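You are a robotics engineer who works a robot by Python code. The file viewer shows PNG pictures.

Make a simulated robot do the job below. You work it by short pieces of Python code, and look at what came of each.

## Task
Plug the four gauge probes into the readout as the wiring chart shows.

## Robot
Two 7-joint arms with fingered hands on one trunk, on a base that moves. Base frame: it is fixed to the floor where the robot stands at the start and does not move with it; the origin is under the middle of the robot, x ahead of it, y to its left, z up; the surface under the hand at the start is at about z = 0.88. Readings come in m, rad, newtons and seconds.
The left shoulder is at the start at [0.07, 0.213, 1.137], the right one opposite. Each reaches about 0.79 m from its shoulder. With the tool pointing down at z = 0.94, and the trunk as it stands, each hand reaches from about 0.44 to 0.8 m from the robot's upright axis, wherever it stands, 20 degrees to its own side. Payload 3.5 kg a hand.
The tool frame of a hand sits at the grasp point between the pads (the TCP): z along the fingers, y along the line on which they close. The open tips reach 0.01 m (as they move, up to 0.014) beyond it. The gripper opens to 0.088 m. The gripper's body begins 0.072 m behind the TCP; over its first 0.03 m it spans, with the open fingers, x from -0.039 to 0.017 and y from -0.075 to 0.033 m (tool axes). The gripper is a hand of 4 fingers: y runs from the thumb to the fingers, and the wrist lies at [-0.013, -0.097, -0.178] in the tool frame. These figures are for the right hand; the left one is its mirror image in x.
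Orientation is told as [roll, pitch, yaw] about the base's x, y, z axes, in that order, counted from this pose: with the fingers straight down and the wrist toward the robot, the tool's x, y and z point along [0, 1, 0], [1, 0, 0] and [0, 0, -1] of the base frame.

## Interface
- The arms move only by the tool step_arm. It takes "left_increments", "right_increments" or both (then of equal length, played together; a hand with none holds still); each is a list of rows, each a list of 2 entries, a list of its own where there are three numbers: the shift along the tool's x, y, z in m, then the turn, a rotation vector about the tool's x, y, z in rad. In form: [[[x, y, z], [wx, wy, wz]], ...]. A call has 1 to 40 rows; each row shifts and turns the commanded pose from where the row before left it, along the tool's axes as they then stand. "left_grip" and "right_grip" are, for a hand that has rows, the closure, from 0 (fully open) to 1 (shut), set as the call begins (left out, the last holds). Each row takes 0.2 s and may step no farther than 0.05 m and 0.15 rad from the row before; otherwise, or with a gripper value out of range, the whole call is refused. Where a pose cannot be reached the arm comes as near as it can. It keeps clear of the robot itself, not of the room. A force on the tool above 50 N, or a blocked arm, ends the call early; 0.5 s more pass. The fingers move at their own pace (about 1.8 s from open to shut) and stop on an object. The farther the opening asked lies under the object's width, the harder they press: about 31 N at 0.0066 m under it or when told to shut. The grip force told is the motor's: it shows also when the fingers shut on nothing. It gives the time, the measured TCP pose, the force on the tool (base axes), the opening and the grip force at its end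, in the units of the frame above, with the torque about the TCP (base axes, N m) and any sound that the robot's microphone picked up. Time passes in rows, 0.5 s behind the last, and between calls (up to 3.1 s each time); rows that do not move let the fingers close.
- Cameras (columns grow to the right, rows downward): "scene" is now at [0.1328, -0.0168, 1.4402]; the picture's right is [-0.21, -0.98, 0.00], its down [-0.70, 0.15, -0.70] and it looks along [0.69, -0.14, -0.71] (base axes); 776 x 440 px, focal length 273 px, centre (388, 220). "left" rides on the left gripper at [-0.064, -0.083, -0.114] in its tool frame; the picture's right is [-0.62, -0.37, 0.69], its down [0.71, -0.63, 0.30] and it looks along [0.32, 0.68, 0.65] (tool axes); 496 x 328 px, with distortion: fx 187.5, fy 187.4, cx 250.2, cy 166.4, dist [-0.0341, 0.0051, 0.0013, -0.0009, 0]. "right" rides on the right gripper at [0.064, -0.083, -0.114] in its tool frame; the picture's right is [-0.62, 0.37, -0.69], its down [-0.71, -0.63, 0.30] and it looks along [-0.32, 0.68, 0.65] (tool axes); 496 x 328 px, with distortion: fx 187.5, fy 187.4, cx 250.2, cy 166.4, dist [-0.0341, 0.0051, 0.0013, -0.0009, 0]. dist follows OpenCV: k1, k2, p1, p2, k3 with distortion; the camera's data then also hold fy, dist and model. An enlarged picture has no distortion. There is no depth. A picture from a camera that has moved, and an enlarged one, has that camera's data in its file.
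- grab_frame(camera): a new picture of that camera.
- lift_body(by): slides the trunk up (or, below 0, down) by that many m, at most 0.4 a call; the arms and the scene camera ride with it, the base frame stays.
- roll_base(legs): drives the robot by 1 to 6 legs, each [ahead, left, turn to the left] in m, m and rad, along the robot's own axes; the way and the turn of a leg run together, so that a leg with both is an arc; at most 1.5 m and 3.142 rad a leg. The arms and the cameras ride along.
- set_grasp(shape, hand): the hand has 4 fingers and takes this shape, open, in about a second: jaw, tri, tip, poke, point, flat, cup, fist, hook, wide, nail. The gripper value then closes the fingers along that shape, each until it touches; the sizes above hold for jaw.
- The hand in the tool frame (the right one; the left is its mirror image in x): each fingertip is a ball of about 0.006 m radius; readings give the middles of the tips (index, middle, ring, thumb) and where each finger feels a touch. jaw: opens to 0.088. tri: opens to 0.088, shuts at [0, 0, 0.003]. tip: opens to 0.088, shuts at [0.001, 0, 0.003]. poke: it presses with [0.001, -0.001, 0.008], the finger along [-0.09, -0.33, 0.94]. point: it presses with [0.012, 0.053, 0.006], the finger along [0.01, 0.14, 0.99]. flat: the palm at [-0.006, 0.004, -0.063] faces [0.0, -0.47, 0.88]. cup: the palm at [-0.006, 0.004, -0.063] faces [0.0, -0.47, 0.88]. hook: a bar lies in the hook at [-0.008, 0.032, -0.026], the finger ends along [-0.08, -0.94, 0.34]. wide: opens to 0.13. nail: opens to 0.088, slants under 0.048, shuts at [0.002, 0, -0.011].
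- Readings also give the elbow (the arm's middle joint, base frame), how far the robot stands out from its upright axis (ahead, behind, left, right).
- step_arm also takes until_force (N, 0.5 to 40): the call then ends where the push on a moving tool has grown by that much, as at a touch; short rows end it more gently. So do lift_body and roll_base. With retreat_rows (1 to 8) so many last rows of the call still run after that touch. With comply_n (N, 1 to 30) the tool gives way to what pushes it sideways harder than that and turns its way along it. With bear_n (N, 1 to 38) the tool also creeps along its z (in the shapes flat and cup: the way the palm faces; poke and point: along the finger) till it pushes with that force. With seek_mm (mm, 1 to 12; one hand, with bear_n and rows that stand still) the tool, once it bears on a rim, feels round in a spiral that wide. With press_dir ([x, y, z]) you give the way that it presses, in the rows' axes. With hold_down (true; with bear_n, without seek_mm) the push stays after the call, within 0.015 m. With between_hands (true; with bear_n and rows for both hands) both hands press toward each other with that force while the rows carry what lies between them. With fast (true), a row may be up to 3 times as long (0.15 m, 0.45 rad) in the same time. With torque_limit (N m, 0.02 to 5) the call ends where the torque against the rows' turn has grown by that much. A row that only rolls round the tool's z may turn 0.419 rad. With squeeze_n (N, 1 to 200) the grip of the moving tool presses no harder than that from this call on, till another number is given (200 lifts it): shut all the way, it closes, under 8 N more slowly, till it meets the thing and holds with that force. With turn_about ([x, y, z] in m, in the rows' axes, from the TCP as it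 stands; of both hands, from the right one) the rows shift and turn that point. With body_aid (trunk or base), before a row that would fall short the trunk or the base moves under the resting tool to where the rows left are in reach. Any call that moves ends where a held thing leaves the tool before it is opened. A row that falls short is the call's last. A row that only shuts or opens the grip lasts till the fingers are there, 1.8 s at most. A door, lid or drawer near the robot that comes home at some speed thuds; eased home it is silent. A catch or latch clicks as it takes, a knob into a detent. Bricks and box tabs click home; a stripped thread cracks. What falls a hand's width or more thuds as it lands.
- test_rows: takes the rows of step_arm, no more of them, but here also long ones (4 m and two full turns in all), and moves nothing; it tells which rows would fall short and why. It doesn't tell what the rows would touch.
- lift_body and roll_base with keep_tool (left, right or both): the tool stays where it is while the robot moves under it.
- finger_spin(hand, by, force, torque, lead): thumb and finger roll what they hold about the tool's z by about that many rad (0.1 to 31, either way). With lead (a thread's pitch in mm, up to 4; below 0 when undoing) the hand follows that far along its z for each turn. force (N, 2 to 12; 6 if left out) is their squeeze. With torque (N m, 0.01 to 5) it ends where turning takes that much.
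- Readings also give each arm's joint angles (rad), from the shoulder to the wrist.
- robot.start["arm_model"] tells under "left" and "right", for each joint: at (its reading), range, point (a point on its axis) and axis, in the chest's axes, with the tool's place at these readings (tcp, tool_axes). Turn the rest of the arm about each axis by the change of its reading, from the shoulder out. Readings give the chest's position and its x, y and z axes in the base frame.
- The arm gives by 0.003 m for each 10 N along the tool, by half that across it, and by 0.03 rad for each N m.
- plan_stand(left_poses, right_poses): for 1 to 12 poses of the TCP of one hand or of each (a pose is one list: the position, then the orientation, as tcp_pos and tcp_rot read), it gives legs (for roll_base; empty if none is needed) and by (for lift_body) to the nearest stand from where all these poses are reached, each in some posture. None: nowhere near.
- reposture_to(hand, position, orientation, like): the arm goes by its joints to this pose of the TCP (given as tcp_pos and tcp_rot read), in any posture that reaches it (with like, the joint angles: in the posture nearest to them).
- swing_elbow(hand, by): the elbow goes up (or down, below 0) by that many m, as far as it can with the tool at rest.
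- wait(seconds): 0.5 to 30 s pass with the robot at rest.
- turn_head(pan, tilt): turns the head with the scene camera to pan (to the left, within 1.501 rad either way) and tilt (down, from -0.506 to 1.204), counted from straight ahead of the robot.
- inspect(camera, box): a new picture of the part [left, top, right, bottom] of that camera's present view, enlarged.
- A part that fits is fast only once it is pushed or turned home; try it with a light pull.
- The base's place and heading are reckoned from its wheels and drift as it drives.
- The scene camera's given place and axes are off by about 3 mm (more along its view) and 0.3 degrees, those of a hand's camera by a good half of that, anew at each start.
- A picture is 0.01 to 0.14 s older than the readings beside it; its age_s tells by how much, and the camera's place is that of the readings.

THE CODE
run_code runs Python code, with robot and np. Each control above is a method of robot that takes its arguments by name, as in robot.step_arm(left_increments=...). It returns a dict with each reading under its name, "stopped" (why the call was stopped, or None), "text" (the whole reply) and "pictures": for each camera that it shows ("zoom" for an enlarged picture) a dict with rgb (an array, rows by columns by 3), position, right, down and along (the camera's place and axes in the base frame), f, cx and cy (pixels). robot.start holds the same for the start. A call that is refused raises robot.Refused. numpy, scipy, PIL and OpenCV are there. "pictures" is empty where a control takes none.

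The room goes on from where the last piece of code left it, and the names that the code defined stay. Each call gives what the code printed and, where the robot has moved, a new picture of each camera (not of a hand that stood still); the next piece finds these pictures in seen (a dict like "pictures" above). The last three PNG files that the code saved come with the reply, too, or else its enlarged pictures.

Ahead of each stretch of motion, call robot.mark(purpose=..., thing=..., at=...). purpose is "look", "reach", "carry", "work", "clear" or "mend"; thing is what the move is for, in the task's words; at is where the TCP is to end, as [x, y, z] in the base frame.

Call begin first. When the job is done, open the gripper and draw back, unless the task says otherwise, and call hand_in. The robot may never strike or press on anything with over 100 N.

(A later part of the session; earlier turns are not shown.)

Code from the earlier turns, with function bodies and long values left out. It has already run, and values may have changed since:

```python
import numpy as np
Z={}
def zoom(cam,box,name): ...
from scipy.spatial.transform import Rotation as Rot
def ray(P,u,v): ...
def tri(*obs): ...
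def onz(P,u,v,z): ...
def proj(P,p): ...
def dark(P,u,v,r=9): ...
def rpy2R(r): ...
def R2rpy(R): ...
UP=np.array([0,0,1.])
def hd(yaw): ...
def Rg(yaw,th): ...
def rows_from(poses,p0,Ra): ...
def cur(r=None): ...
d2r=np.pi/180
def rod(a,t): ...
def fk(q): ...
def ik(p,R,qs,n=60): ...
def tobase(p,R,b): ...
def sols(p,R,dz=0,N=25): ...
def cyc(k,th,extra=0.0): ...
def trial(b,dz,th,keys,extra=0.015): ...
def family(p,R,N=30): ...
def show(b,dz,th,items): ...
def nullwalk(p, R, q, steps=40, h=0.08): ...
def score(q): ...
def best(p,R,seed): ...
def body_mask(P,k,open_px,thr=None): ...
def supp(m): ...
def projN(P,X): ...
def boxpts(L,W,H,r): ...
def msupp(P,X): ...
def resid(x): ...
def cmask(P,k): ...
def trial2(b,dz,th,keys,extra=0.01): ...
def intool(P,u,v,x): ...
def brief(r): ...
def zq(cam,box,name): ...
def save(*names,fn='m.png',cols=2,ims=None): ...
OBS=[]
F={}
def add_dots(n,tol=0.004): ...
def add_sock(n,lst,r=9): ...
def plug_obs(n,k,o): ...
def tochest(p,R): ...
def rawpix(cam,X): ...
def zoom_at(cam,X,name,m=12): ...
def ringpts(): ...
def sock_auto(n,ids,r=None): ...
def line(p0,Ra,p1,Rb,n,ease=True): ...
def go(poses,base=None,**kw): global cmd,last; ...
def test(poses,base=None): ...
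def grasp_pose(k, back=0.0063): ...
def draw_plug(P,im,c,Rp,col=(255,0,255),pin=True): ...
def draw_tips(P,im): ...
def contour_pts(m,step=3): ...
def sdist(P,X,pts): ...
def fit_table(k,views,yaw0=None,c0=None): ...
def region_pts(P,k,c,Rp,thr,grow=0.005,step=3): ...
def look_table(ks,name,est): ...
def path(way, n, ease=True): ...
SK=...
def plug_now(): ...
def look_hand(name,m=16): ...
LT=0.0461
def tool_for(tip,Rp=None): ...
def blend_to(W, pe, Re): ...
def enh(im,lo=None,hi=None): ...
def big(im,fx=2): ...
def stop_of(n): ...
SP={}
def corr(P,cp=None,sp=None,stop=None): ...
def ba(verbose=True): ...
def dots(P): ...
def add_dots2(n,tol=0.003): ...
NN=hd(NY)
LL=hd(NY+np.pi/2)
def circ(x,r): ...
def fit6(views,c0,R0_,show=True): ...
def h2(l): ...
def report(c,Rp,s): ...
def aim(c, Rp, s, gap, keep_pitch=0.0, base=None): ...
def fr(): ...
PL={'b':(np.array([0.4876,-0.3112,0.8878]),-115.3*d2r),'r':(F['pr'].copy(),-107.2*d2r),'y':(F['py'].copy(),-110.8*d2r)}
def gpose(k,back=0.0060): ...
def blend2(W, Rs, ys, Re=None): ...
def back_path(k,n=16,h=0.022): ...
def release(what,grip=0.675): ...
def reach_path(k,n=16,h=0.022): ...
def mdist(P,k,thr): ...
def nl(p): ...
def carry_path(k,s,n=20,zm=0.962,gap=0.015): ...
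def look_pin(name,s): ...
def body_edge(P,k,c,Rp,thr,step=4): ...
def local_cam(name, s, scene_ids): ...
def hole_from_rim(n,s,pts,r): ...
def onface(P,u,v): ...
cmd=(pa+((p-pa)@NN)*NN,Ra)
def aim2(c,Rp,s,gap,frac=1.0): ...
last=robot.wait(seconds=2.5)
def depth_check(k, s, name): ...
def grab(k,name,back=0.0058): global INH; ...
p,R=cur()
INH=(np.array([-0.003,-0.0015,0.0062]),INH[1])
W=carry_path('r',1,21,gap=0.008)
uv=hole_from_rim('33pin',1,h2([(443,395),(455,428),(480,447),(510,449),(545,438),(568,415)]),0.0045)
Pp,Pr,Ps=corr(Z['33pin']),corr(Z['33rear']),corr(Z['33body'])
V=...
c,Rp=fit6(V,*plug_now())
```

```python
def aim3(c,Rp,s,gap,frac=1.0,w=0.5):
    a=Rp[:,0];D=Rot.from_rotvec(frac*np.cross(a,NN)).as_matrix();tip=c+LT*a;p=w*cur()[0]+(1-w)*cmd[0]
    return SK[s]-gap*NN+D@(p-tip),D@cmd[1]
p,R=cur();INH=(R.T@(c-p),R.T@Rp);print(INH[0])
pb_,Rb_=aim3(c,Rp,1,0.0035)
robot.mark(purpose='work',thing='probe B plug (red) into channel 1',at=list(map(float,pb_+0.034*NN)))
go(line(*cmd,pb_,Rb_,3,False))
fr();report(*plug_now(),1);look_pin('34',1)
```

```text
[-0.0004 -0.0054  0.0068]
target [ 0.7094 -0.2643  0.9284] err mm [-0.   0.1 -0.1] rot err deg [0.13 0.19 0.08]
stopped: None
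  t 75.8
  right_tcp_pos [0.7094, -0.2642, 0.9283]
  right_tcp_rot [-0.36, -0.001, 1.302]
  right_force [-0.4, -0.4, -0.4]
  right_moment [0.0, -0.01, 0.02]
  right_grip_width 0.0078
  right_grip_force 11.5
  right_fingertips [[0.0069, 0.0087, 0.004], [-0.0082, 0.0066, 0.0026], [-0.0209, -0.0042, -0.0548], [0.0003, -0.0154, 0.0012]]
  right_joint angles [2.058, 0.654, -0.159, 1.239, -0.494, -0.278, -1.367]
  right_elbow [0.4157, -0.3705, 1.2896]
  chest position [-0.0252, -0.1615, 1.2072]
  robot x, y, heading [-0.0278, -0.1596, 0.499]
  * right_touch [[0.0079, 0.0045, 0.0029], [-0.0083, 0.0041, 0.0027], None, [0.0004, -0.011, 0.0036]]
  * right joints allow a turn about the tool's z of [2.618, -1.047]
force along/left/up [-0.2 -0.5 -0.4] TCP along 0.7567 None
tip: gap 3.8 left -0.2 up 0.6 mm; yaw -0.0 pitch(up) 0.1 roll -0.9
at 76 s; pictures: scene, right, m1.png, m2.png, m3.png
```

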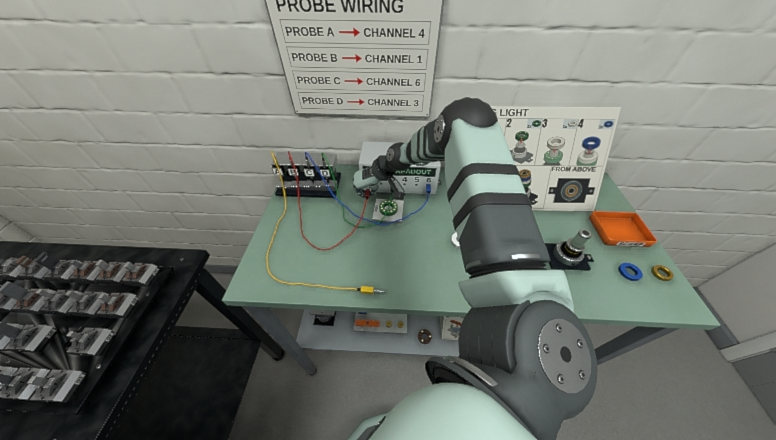

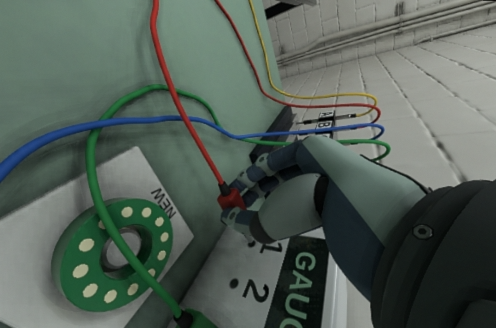

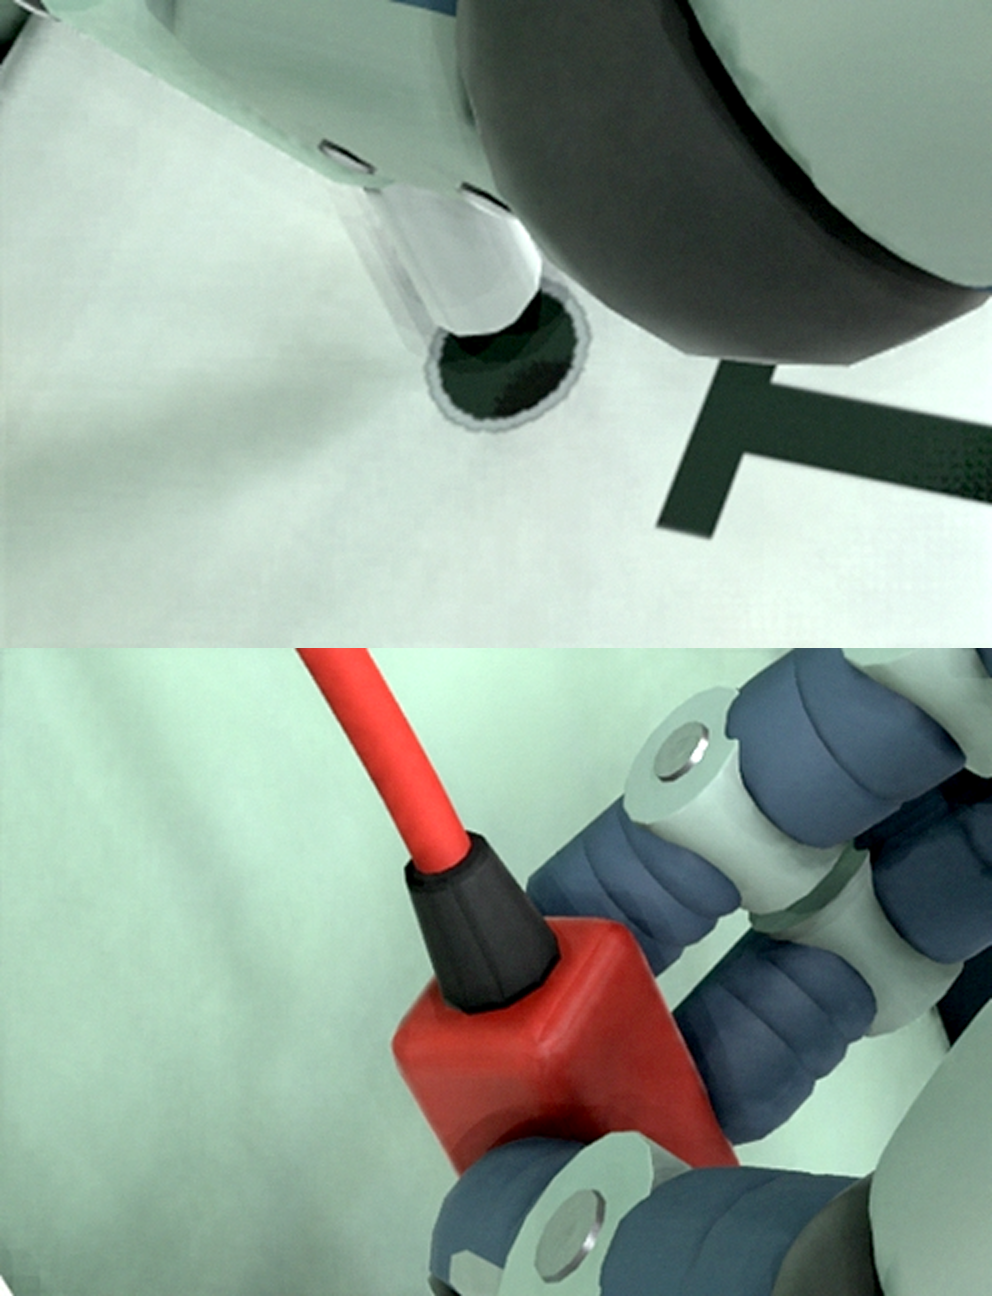

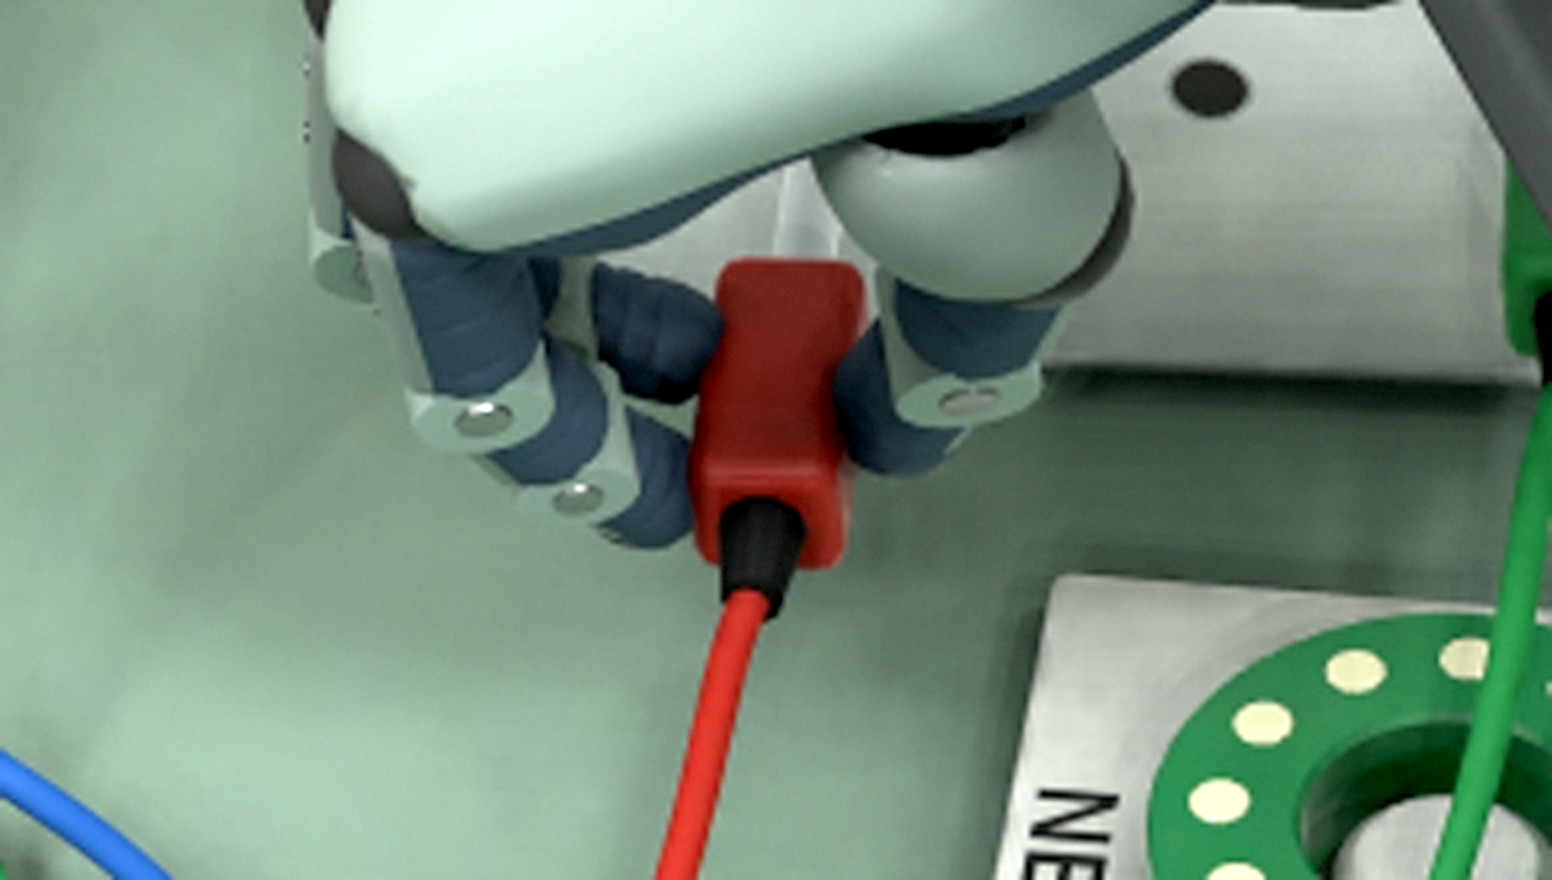

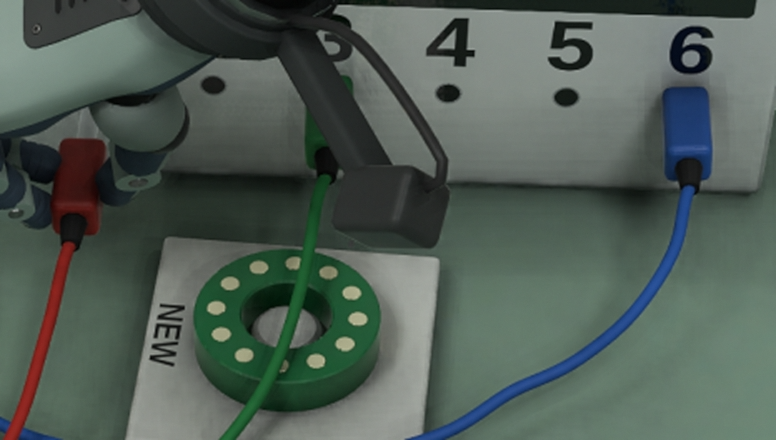

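```python
def slide_and_press(s,gap,tilt=2.5,dv=np.zeros(3)):
    p0_,R0_=cmd;p0_=p0_+dv
    go(line(p0_,R0_,p0_+(gap+0.012)*NN,R0_,6,False),until_force=8);fr()
    if last['stopped']: return False
    p0_,R0_=cmd;c,Rp=plug_now();D=rod(LL,-tilt*d2r)   # lean the hand back a little about the plug, to keep the curled finger off the face
    p1_=c+D@(p0_-c)+0.027*NN
    go(line(p0_,R0_,p1_,D@R0_,8,False),until_force=17,right_grip=1.0,squeeze_n=23);fr();return True
print(rod(LL,-2.5*d2r)@UP@NN)
slide_and_press(1,0.0038)
report(*plug_now(),1);look_hand('35');depth_check('r',1,'35')
```

```text
-0.043619387365336
target [ 0.7244 -0.2694  0.9284] err mm [-1.2  0.1 -1.5] rot err deg [0.1  0.32 0.02]
stopped: None
  t 77.5
  right_tcp_pos [0.7232, -0.2693, 0.9269]
  right_tcp_rot [-0.358, 0.0, 1.301]
  right_force [-1.7, 1.1, -0.2]
  right_moment [0.01, 0.04, -0.02]
  right_grip_width 0.0082
  right_grip_force 12.4
  right_fingertips [[0.0082, 0.0077, 0.0032], [-0.0061, 0.0065, 0.0029], [-0.0209, -0.0042, -0.0548], [0.0005, -0.0152, 0.0029]]
  right_joint angles [1.995, 0.67, -0.122, 1.124, -0.506, -0.339, -1.339]
  right_elbow [0.4182, -0.3754, 1.2766]
  chest position [-0.0247, -0.1613, 1.2073]
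  robot x, y, heading [-0.0279, -0.1596, 0.499]
  * right_touch [[0.0081, 0.0045, 0.0039], [-0.0056, 0.0027, 0.0026], None, [-0.0001, -0.0112, 0.0031]]
  * right joints allow a turn about the tool's z of [2.618, -0.698]
force along/left/up [-2.   0.5 -0.2] TCP along 0.7714 None
target [ 0.7496 -0.278   0.9283] err mm [-6.3  1.8 -0. ] rot err deg [-0.25  0.86  0.36]
stopped: None
  t 79.6
  right_tcp_pos [0.7433, -0.2762, 0.9283]
  right_tcp_rot [-0.394, 0.011, 1.307]
  right_force [-14.6, 1.9, -0.4]
  right_moment [-0.01, 0.08, -0.02]
  right_grip_width 0.006
  right_grip_force 23.0
  right_fingertips [[0.005, 0.0075, 0.0031], [-0.0059, 0.0061, 0.0032], [-0.0209, -0.0042, -0.0548], [0.002, -0.0148, 0.0035]]
  right_joint angles [1.904, 0.677, -0.072, 0.97, -0.517, -0.393, -1.321]
  right_elbow [0.4218, -0.3711, 1.2561]
  chest position [-0.0287, -0.1611, 1.2075]
  robot x, y, heading [-0.0279, -0.1596, 0.499]
  * right_touch [[0.0049, 0.0037, 0.003], [-0.006, 0.0026, 0.0026], None, [0.0013, -0.0115, 0.003]]
  * right joints allow a turn about the tool's z of [2.443, -0.524]
  * heard snap
force along/left/up [-14.4  -2.9  -0.4] TCP along 0.7927 snap
tip: gap -32.4 left -0.4 up 2.4 mm; yaw 0.3 pitch(up) 2.1 roll -1.4
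at 80 s; pictures: scene, right, m1.png, m2.png
```

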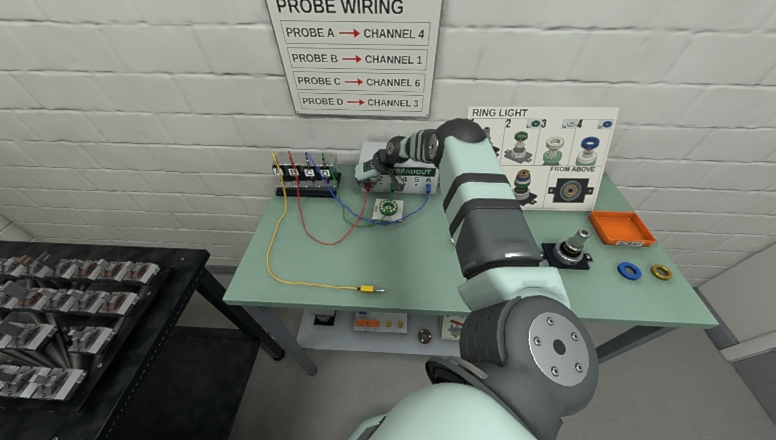

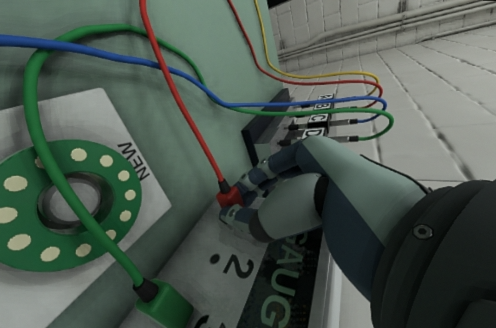

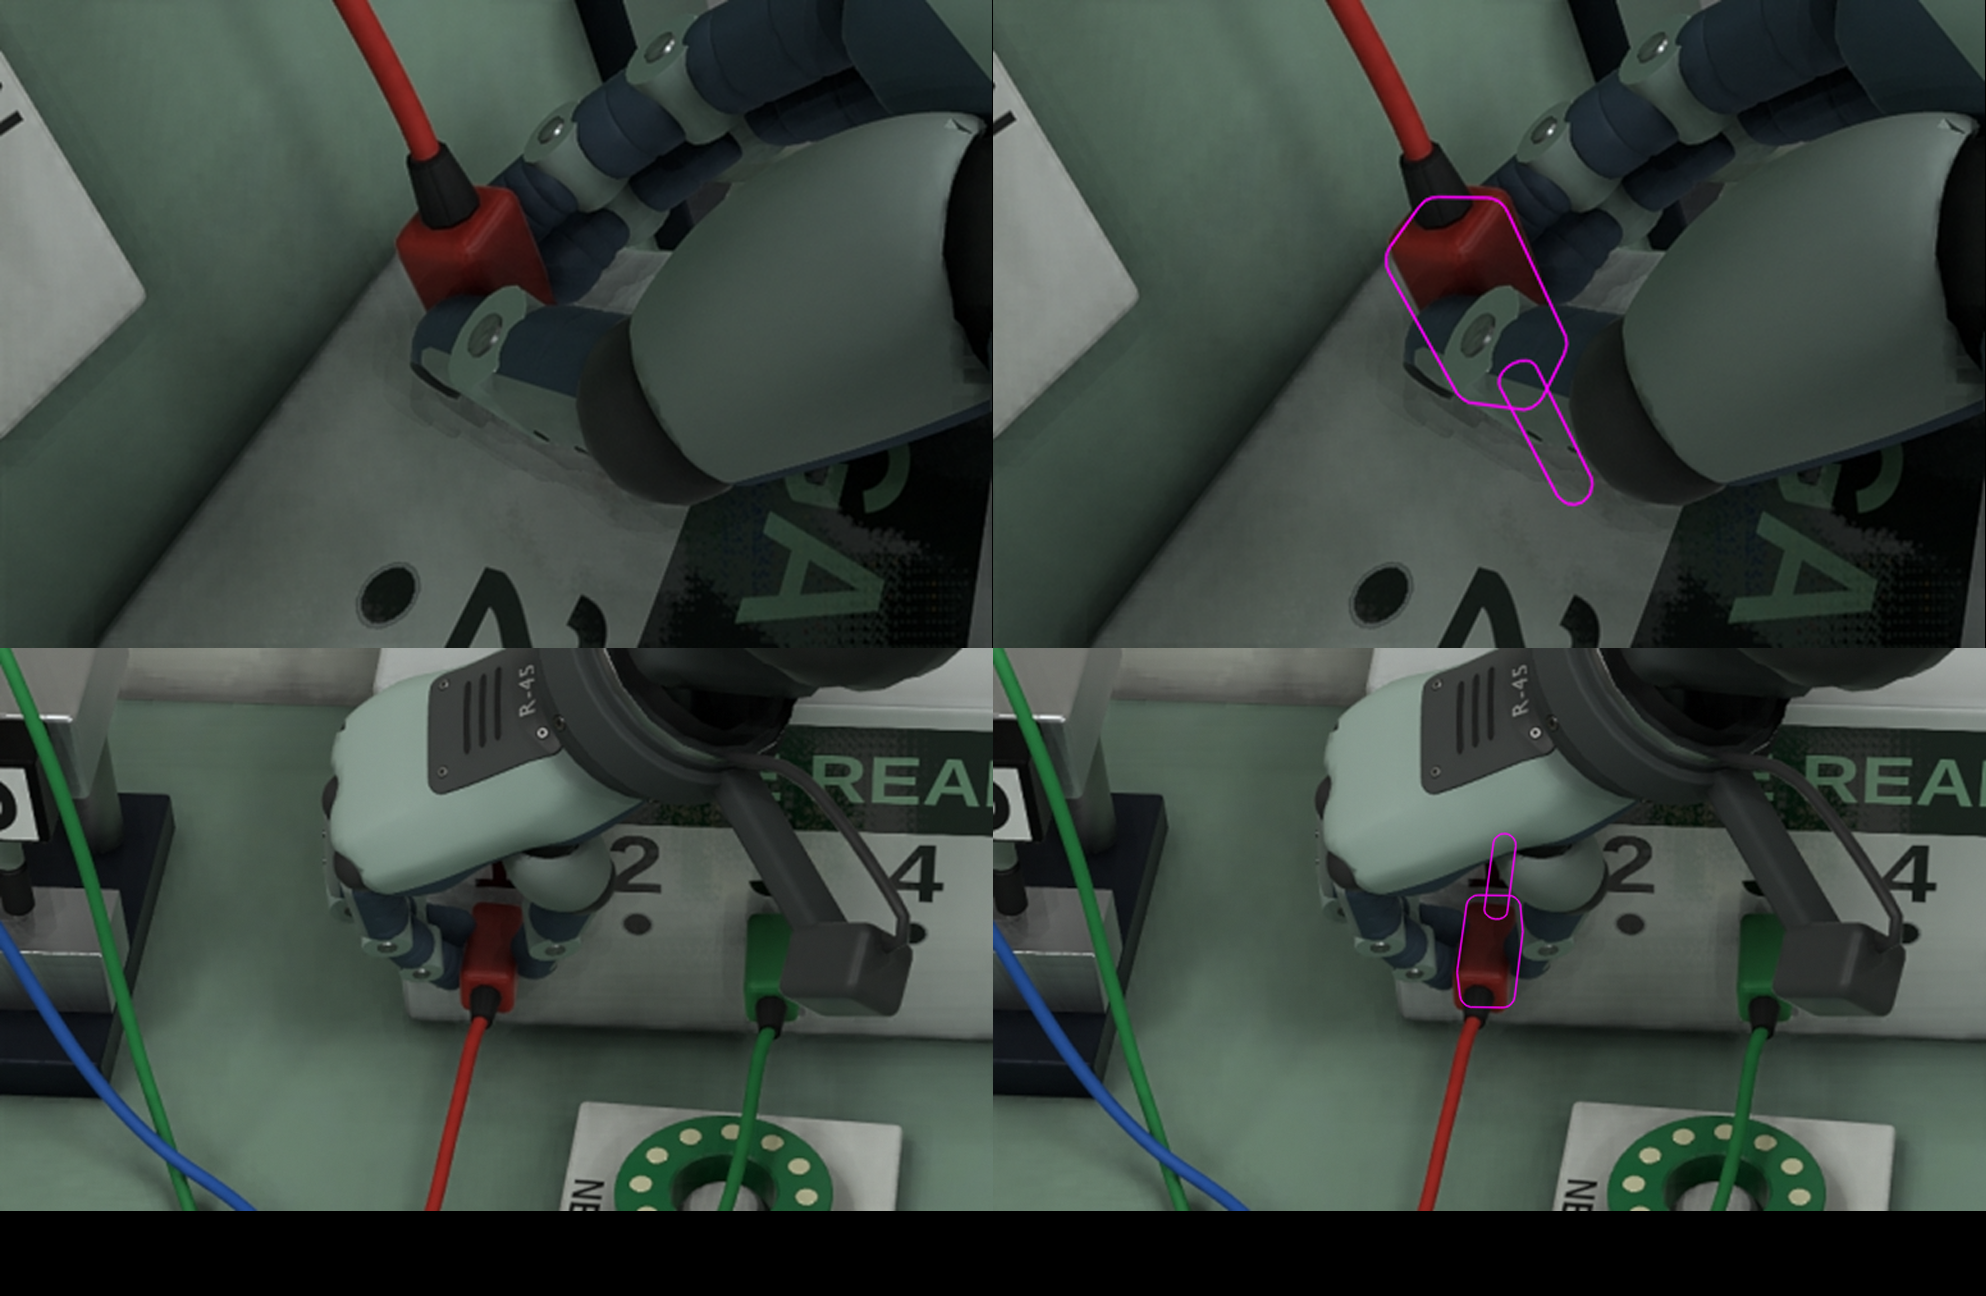

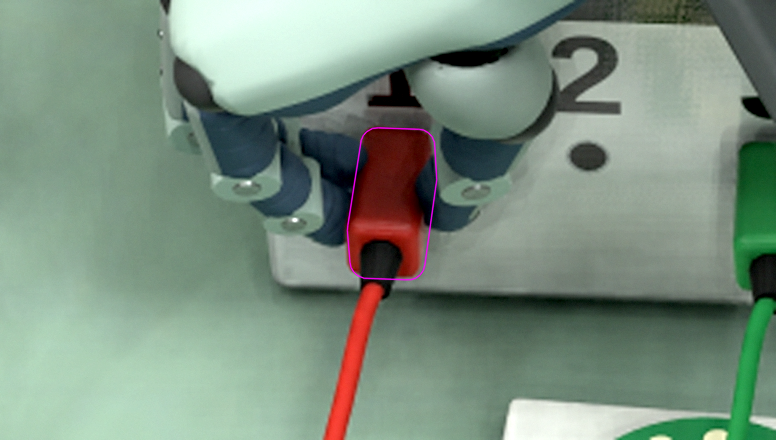

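```python
p0_,R0_=cmd
go(line(p0_,R0_,p0_-0.0115*NN,R0_,4,False));fr();depth_check('r',1,'36')
```

```text
target [ 0.7387 -0.2743  0.9283] err mm [ 3.3 -1.4 -1.4] rot err deg [-0.22  0.32 -0.21]
stopped: None
  t 80.7
  right_tcp_pos [0.742, -0.2757, 0.9269]
  right_tcp_rot [-0.403, 0.008, 1.297]
  right_force [3.7, -2.5, -0.6]
  right_moment [0.06, 0.01, -0.07]
  right_grip_width 0.0055
  right_grip_force 23.4
  right_fingertips [[0.008, 0.0066, 0.0031], [-0.0059, 0.0061, 0.0032], [-0.0209, -0.0042, -0.0548], [-0.0001, -0.0153, 0.0018]]
  right_joint angles [1.953, 0.668, -0.106, 1.049, -0.508, -0.337, -1.34]
  right_elbow [0.4191, -0.3717, 1.268]
  chest position [-0.0232, -0.1621, 1.2073]
  robot x, y, heading [-0.0276, -0.1597, 0.499]
  * right_touch [[0.0076, 0.0035, 0.0029], [-0.0056, 0.0031, 0.0024], None, [0.0001, -0.0122, 0.0018]]
  * right joints allow a turn about the tool's z of [2.443, -0.698]
force along/left/up [ 4.3 -1.2 -0.6] TCP along 0.7913 None
at 81 s; pictures: scene, left, m2.png
```

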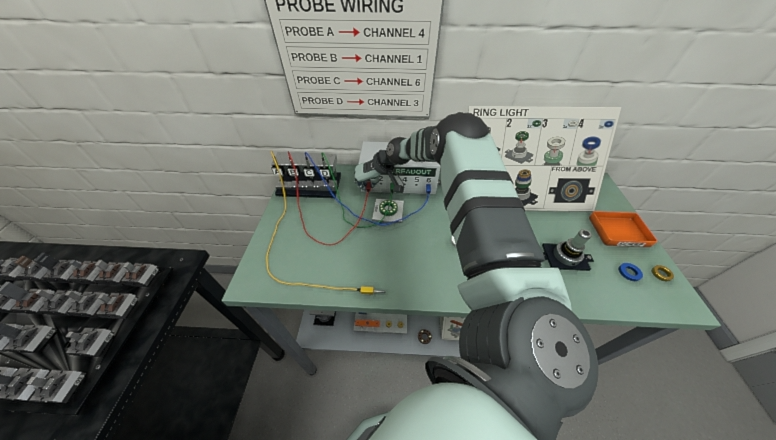

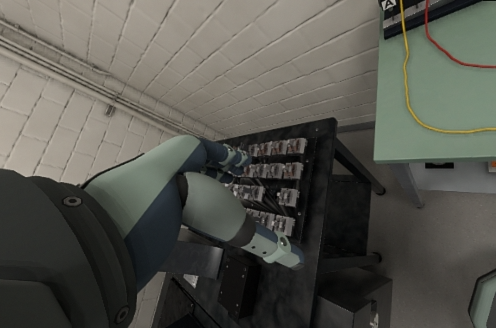

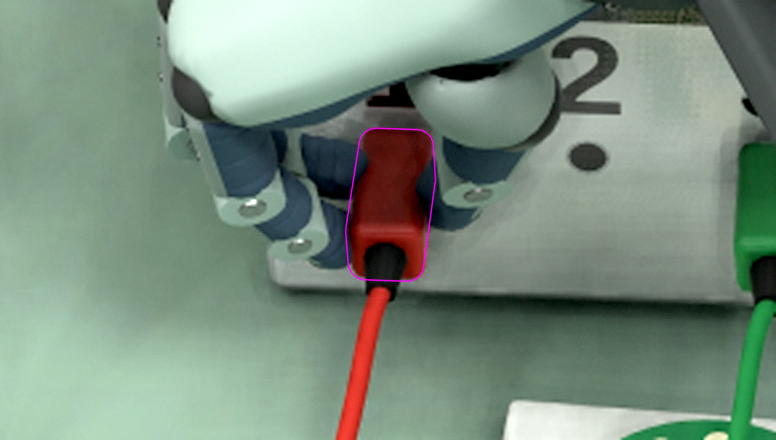

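```python
def release(what,grip=0.675,side=0.0):
    p0_,R0_=cmd;b=p0_+0.002*NN+side*LL;a=b+0.032*UP-0.0135*NN
    robot.mark(purpose='clear',thing=what,at=list(map(float,a)))
    go([((p0_+b)/2,R0_),(b,R0_)]+line(b,R0_,a,R0_,3,False),right_grip=grip)
release('probe B plug (red)',side=-0.003)
zoom_at('scene',[PL['y'][0]],'37s',22);P=corr(Z['37s']);im=P['rgb'].copy()
c,y=PL['y'];c1,y1=fit_table('y',[(P,region_pts(P,'y',c,rod(UP,y),0.15,grow=0.003),'body')],yaw0=y,c0=c);print(c1,y1/d2r);draw_plug(P,im,c1,rod(UP,y1));save(ims=[im],fn='m1.png')
W=reach_path('y',18,h=0.016);print(np.linalg.norm(np.array(rows_from(W,*cmd)),axis=2).max(0));test(W+[gpose('y')])
```

```text
target [ 0.7269 -0.2734  0.9603] err mm [ 0.7 -1.4 -0.7] rot err deg [-0.15  0.36  0.14]
stopped: None
  t 82.2
  right_tcp_pos [0.7276, -0.2748, 0.9596]
  right_tcp_rot [-0.402, 0.007, 1.303]
  right_force [0.2, -0.2, 0.6]
  right_moment [-0.01, -0.02, -0.02]
  right_grip_width 0.0281
  right_grip_force 0.1
  right_fingertips [[0.0077, 0.021, 0.0045], [-0.0074, 0.0195, 0.0031], [-0.0213, -0.0062, -0.0478], [-0.0003, -0.021, 0.0019]]
  right_joint angles [2.107, 0.649, -0.19, 1.19, -0.496, -0.328, -1.354]
  right_elbow [0.4092, -0.3729, 1.3012]
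  chest position [-0.024, -0.1617, 1.2075]
  robot x, y, heading [-0.0279, -0.1596, 0.499]
  * right joints allow a turn about the tool's z of [2.618, -0.873]
[ 0.4108 -0.1968  0.8877] -110.52090072972327
[0.0237 0.1236]
every row is in reach
at 82 s; pictures: scene, right, m1.png
```

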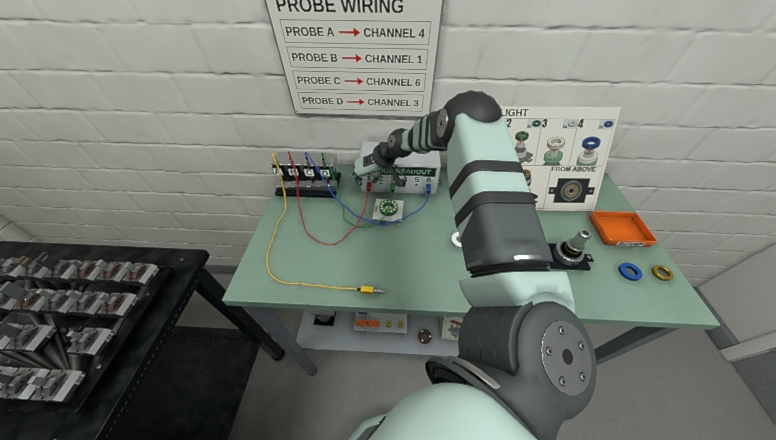

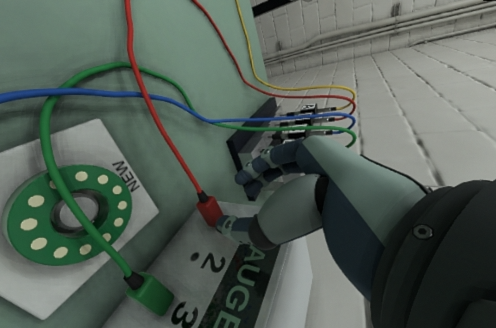

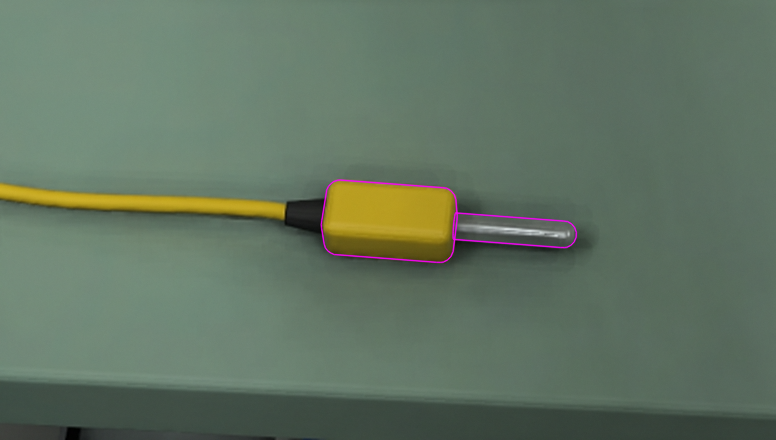

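```python
PL['y']=(np.array([0.4108,-0.1966,0.8878]),-110.6*d2r)
W=reach_path('y',17,h=0.016)
robot.mark(purpose='reach',thing='probe A plug (yellow)',at=list(map(float,gpose('y')[0])))
go(W)
p,R=cur();e=p-W[-1][0]
if not last['stopped'] and np.linalg.norm(e[:2])<0.0035: grab('y','38',back=0.0058+0.8*float(e@hd(PL['y'][1])))
```

```text
target [ 0.4129 -0.191   0.9091] err mm [-0.7 -2.7  0.4] rot err deg [-0.49 -0.    0.37]
stopped: None
  t 86.8
  right_tcp_pos [0.4122, -0.1937, 0.9095]
  right_tcp_rot [-0.357, -0.003, -0.353]
  right_force [0.5, 0.8, 0.3]
  right_moment [-0.02, -0.01, 0.0]
  right_grip_width 0.028
  right_grip_force 0.0
  right_fingertips [[0.0077, 0.021, 0.0045], [-0.0074, 0.0195, 0.0031], [-0.0217, -0.0058, -0.0462], [0.0004, -0.0211, 0.003]]
  right_joint angles [2.192, -0.201, 0.41, 2.204, 0.944, -0.066, 1.115]
  right_elbow [0.321, -0.1365, 1.351]
  chest position [-0.026, -0.1599, 1.2072]
  robot x, y, heading [-0.0278, -0.1596, 0.499]
  * right joints allow a turn about the tool's z of [2.967, -4.189]
target [ 0.4136 -0.1891  0.8931] err mm [-0.4 -2.   0.9] rot err deg [-0.49 -0.    0.37]
stopped: None
  t 87.8
  right_tcp_pos [0.4132, -0.1911, 0.894]
  right_tcp_rot [-0.357, -0.003, -0.353]
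  right_force [0.4, -1.2, 0.2]
  right_moment [0.01, 0.02, 0.0]
  right_grip_width 0.0275
  right_grip_force 0.0
  right_fingertips [[0.0067, 0.0213, 0.0043], [-0.0074, 0.0195, 0.0031], [-0.0217, -0.0058, -0.0462], [0.0004, -0.0211, 0.003]]
  right_joint angles [2.133, -0.216, 0.391, 2.166, 0.942, -0.047, 1.126]
  right_elbow [0.3243, -0.1274, 1.3372]
  chest position [-0.026, -0.1598, 1.2072]
  robot x, y, heading [-0.0278, -0.1596, 0.499]
  * right_touch [[0.0114, 0.0212, 0.0097], None, None, None]
  * right joints allow a turn about the tool's z of [2.967, -4.363]
target [ 0.4136 -0.1891  0.8931] err mm [-0.7 -2.1  1.2] rot err deg [-0.49 -0.    0.37]
stopped: None
  t 89.3
  right_tcp_pos [0.4129, -0.1912, 0.8943]
  right_tcp_rot [-0.357, -0.003, -0.353]
  right_force [0.3, 0.0, 1.1]
  right_moment [0.02, -0.03, -0.01]
  right_grip_width 0.0079
  right_grip_force 16.0
  right_fingertips [[0.0076, 0.0094, 0.004], [-0.008, 0.0095, 0.0035], [-0.0211, -0.0061, -0.0499], [0.0, -0.0125, 0.0023]]
  right_joint angles [2.135, -0.216, 0.393, 2.166, 0.942, -0.047, 1.126]
  right_elbow [0.3243, -0.1274, 1.3372]
  chest position [-0.0262, -0.1599, 1.2072]
  robot x, y, heading [-0.0278, -0.1596, 0.499]
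  * left_mean force [0.05, 0.09, -0.08]
  * right_mean force [0.27, -0.08, 0.48]
  * right_touch [[0.0083, 0.0066, 0.0039], [-0.0085, 0.0058, 0.0028], None, [0.0005, -0.0088, 0.0015]]
  * right joints allow a turn about the tool's z of [2.967, -4.363]
38r y [ 0.4083 -0.1943  0.8878] -113.3
38s y [ 0.4098 -0.1965  0.8878] -110.0
in hand [-0.0034 -0.0011  0.0082]
at 89 s; pictures: scene, right, m1.png
```

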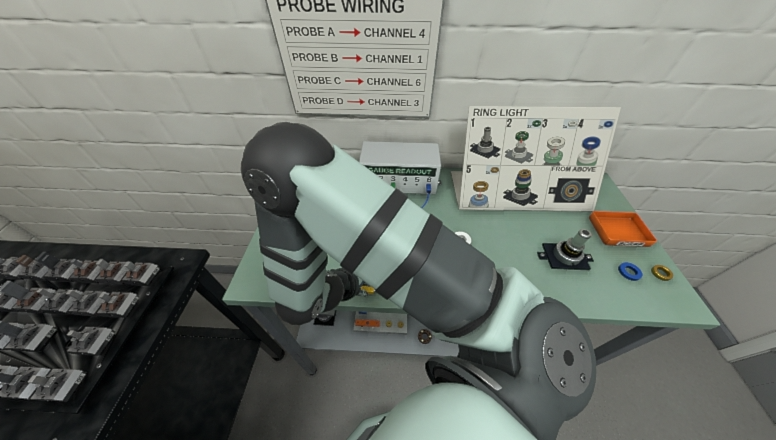

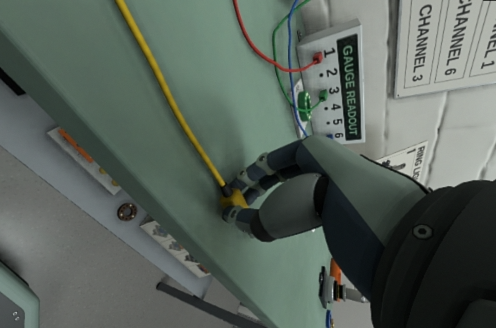

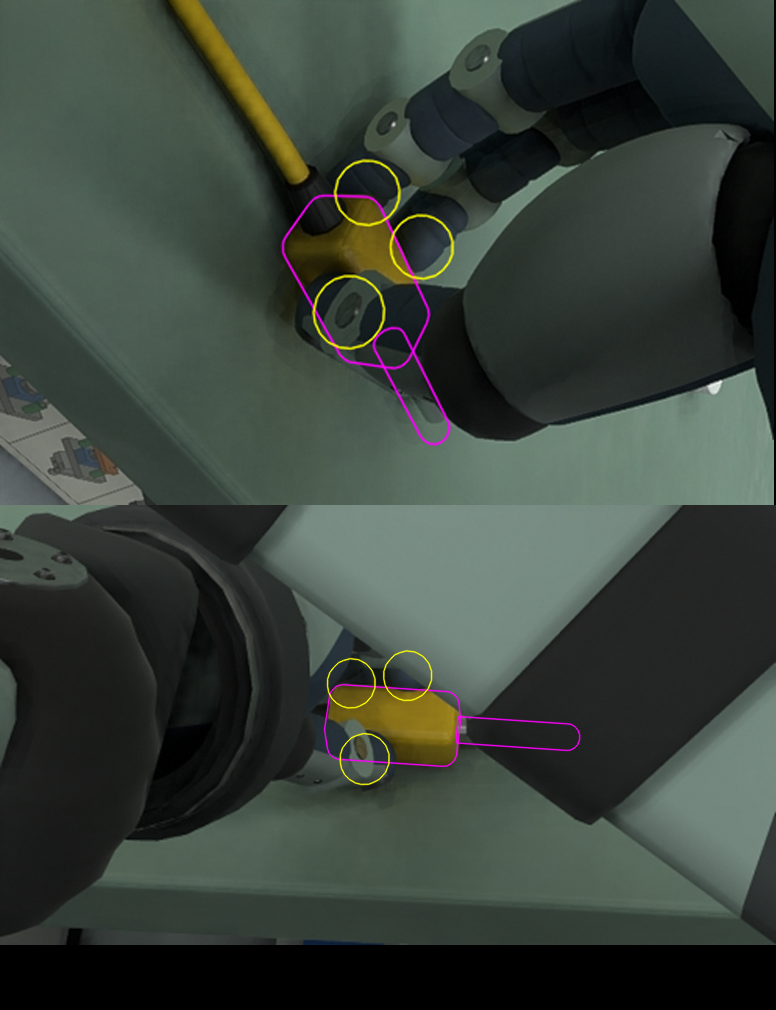

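```python
INH=(np.array([-0.0028,-0.0014,0.0068]),INH[1])
W=carry_path('y',4,22,zm=0.966,gap=0.008);print(np.linalg.norm(np.array(rows_from(W,*cmd)),axis=2).max(0))
rr=robot.test_rows(right_increments=rows_from(W+[(W[-1][0]+0.05*NN,W[-1][1])],*cmd))['text'].split('\n')[0];print(rr)
if rr.startswith('every'):
    robot.mark(purpose='carry',thing='probe A plug (yellow)',at=list(map(float,W[-1][0])))
    go(W)
    look_pin('39',4);report(*plug_now(),4)
```

```text
[0.0243 0.1143]
every row is in reach
target [ 0.6658 -0.3732  0.9269] err mm [-0.2 -1.4 -0. ] rot err deg [-0.19  0.49  0.27]
stopped: None
  t 94.7
  right_tcp_pos [0.6656, -0.3746, 0.9269]
  right_tcp_rot [-0.35, 0.003, 1.241]
  right_force [-0.1, 1.5, 0.0]
  right_moment [-0.02, 0.02, -0.03]
  right_grip_width 0.0062
  right_grip_force 16.0
  right_fingertips [[0.007, 0.0076, 0.0035], [-0.008, 0.0095, 0.0035], [-0.0215, -0.004, -0.0551], [-0.001, -0.0128, 0.0019]]
  right_joint angles [2.342, 0.96, -0.26, 1.426, -0.333, -0.346, -1.686]
  right_elbow [0.3745, -0.4643, 1.2998]
  chest position [-0.0242, -0.1624, 1.2063]
  robot x, y, heading [-0.0278, -0.1596, 0.499]
  * right_touch [[0.0071, 0.0056, 0.0039], [-0.0083, 0.0061, 0.0031], None, [-0.0002, -0.0093, 0.003]]
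  * right joints allow a turn about the tool's z of [3.316, -2.793]
tip: gap 7.7 left -1.1 up -0.4 mm; yaw 0.3 pitch(up) -0.4 roll -0.3
at 95 s; pictures: scene, right, m1.png, m2.png, m3.png
```

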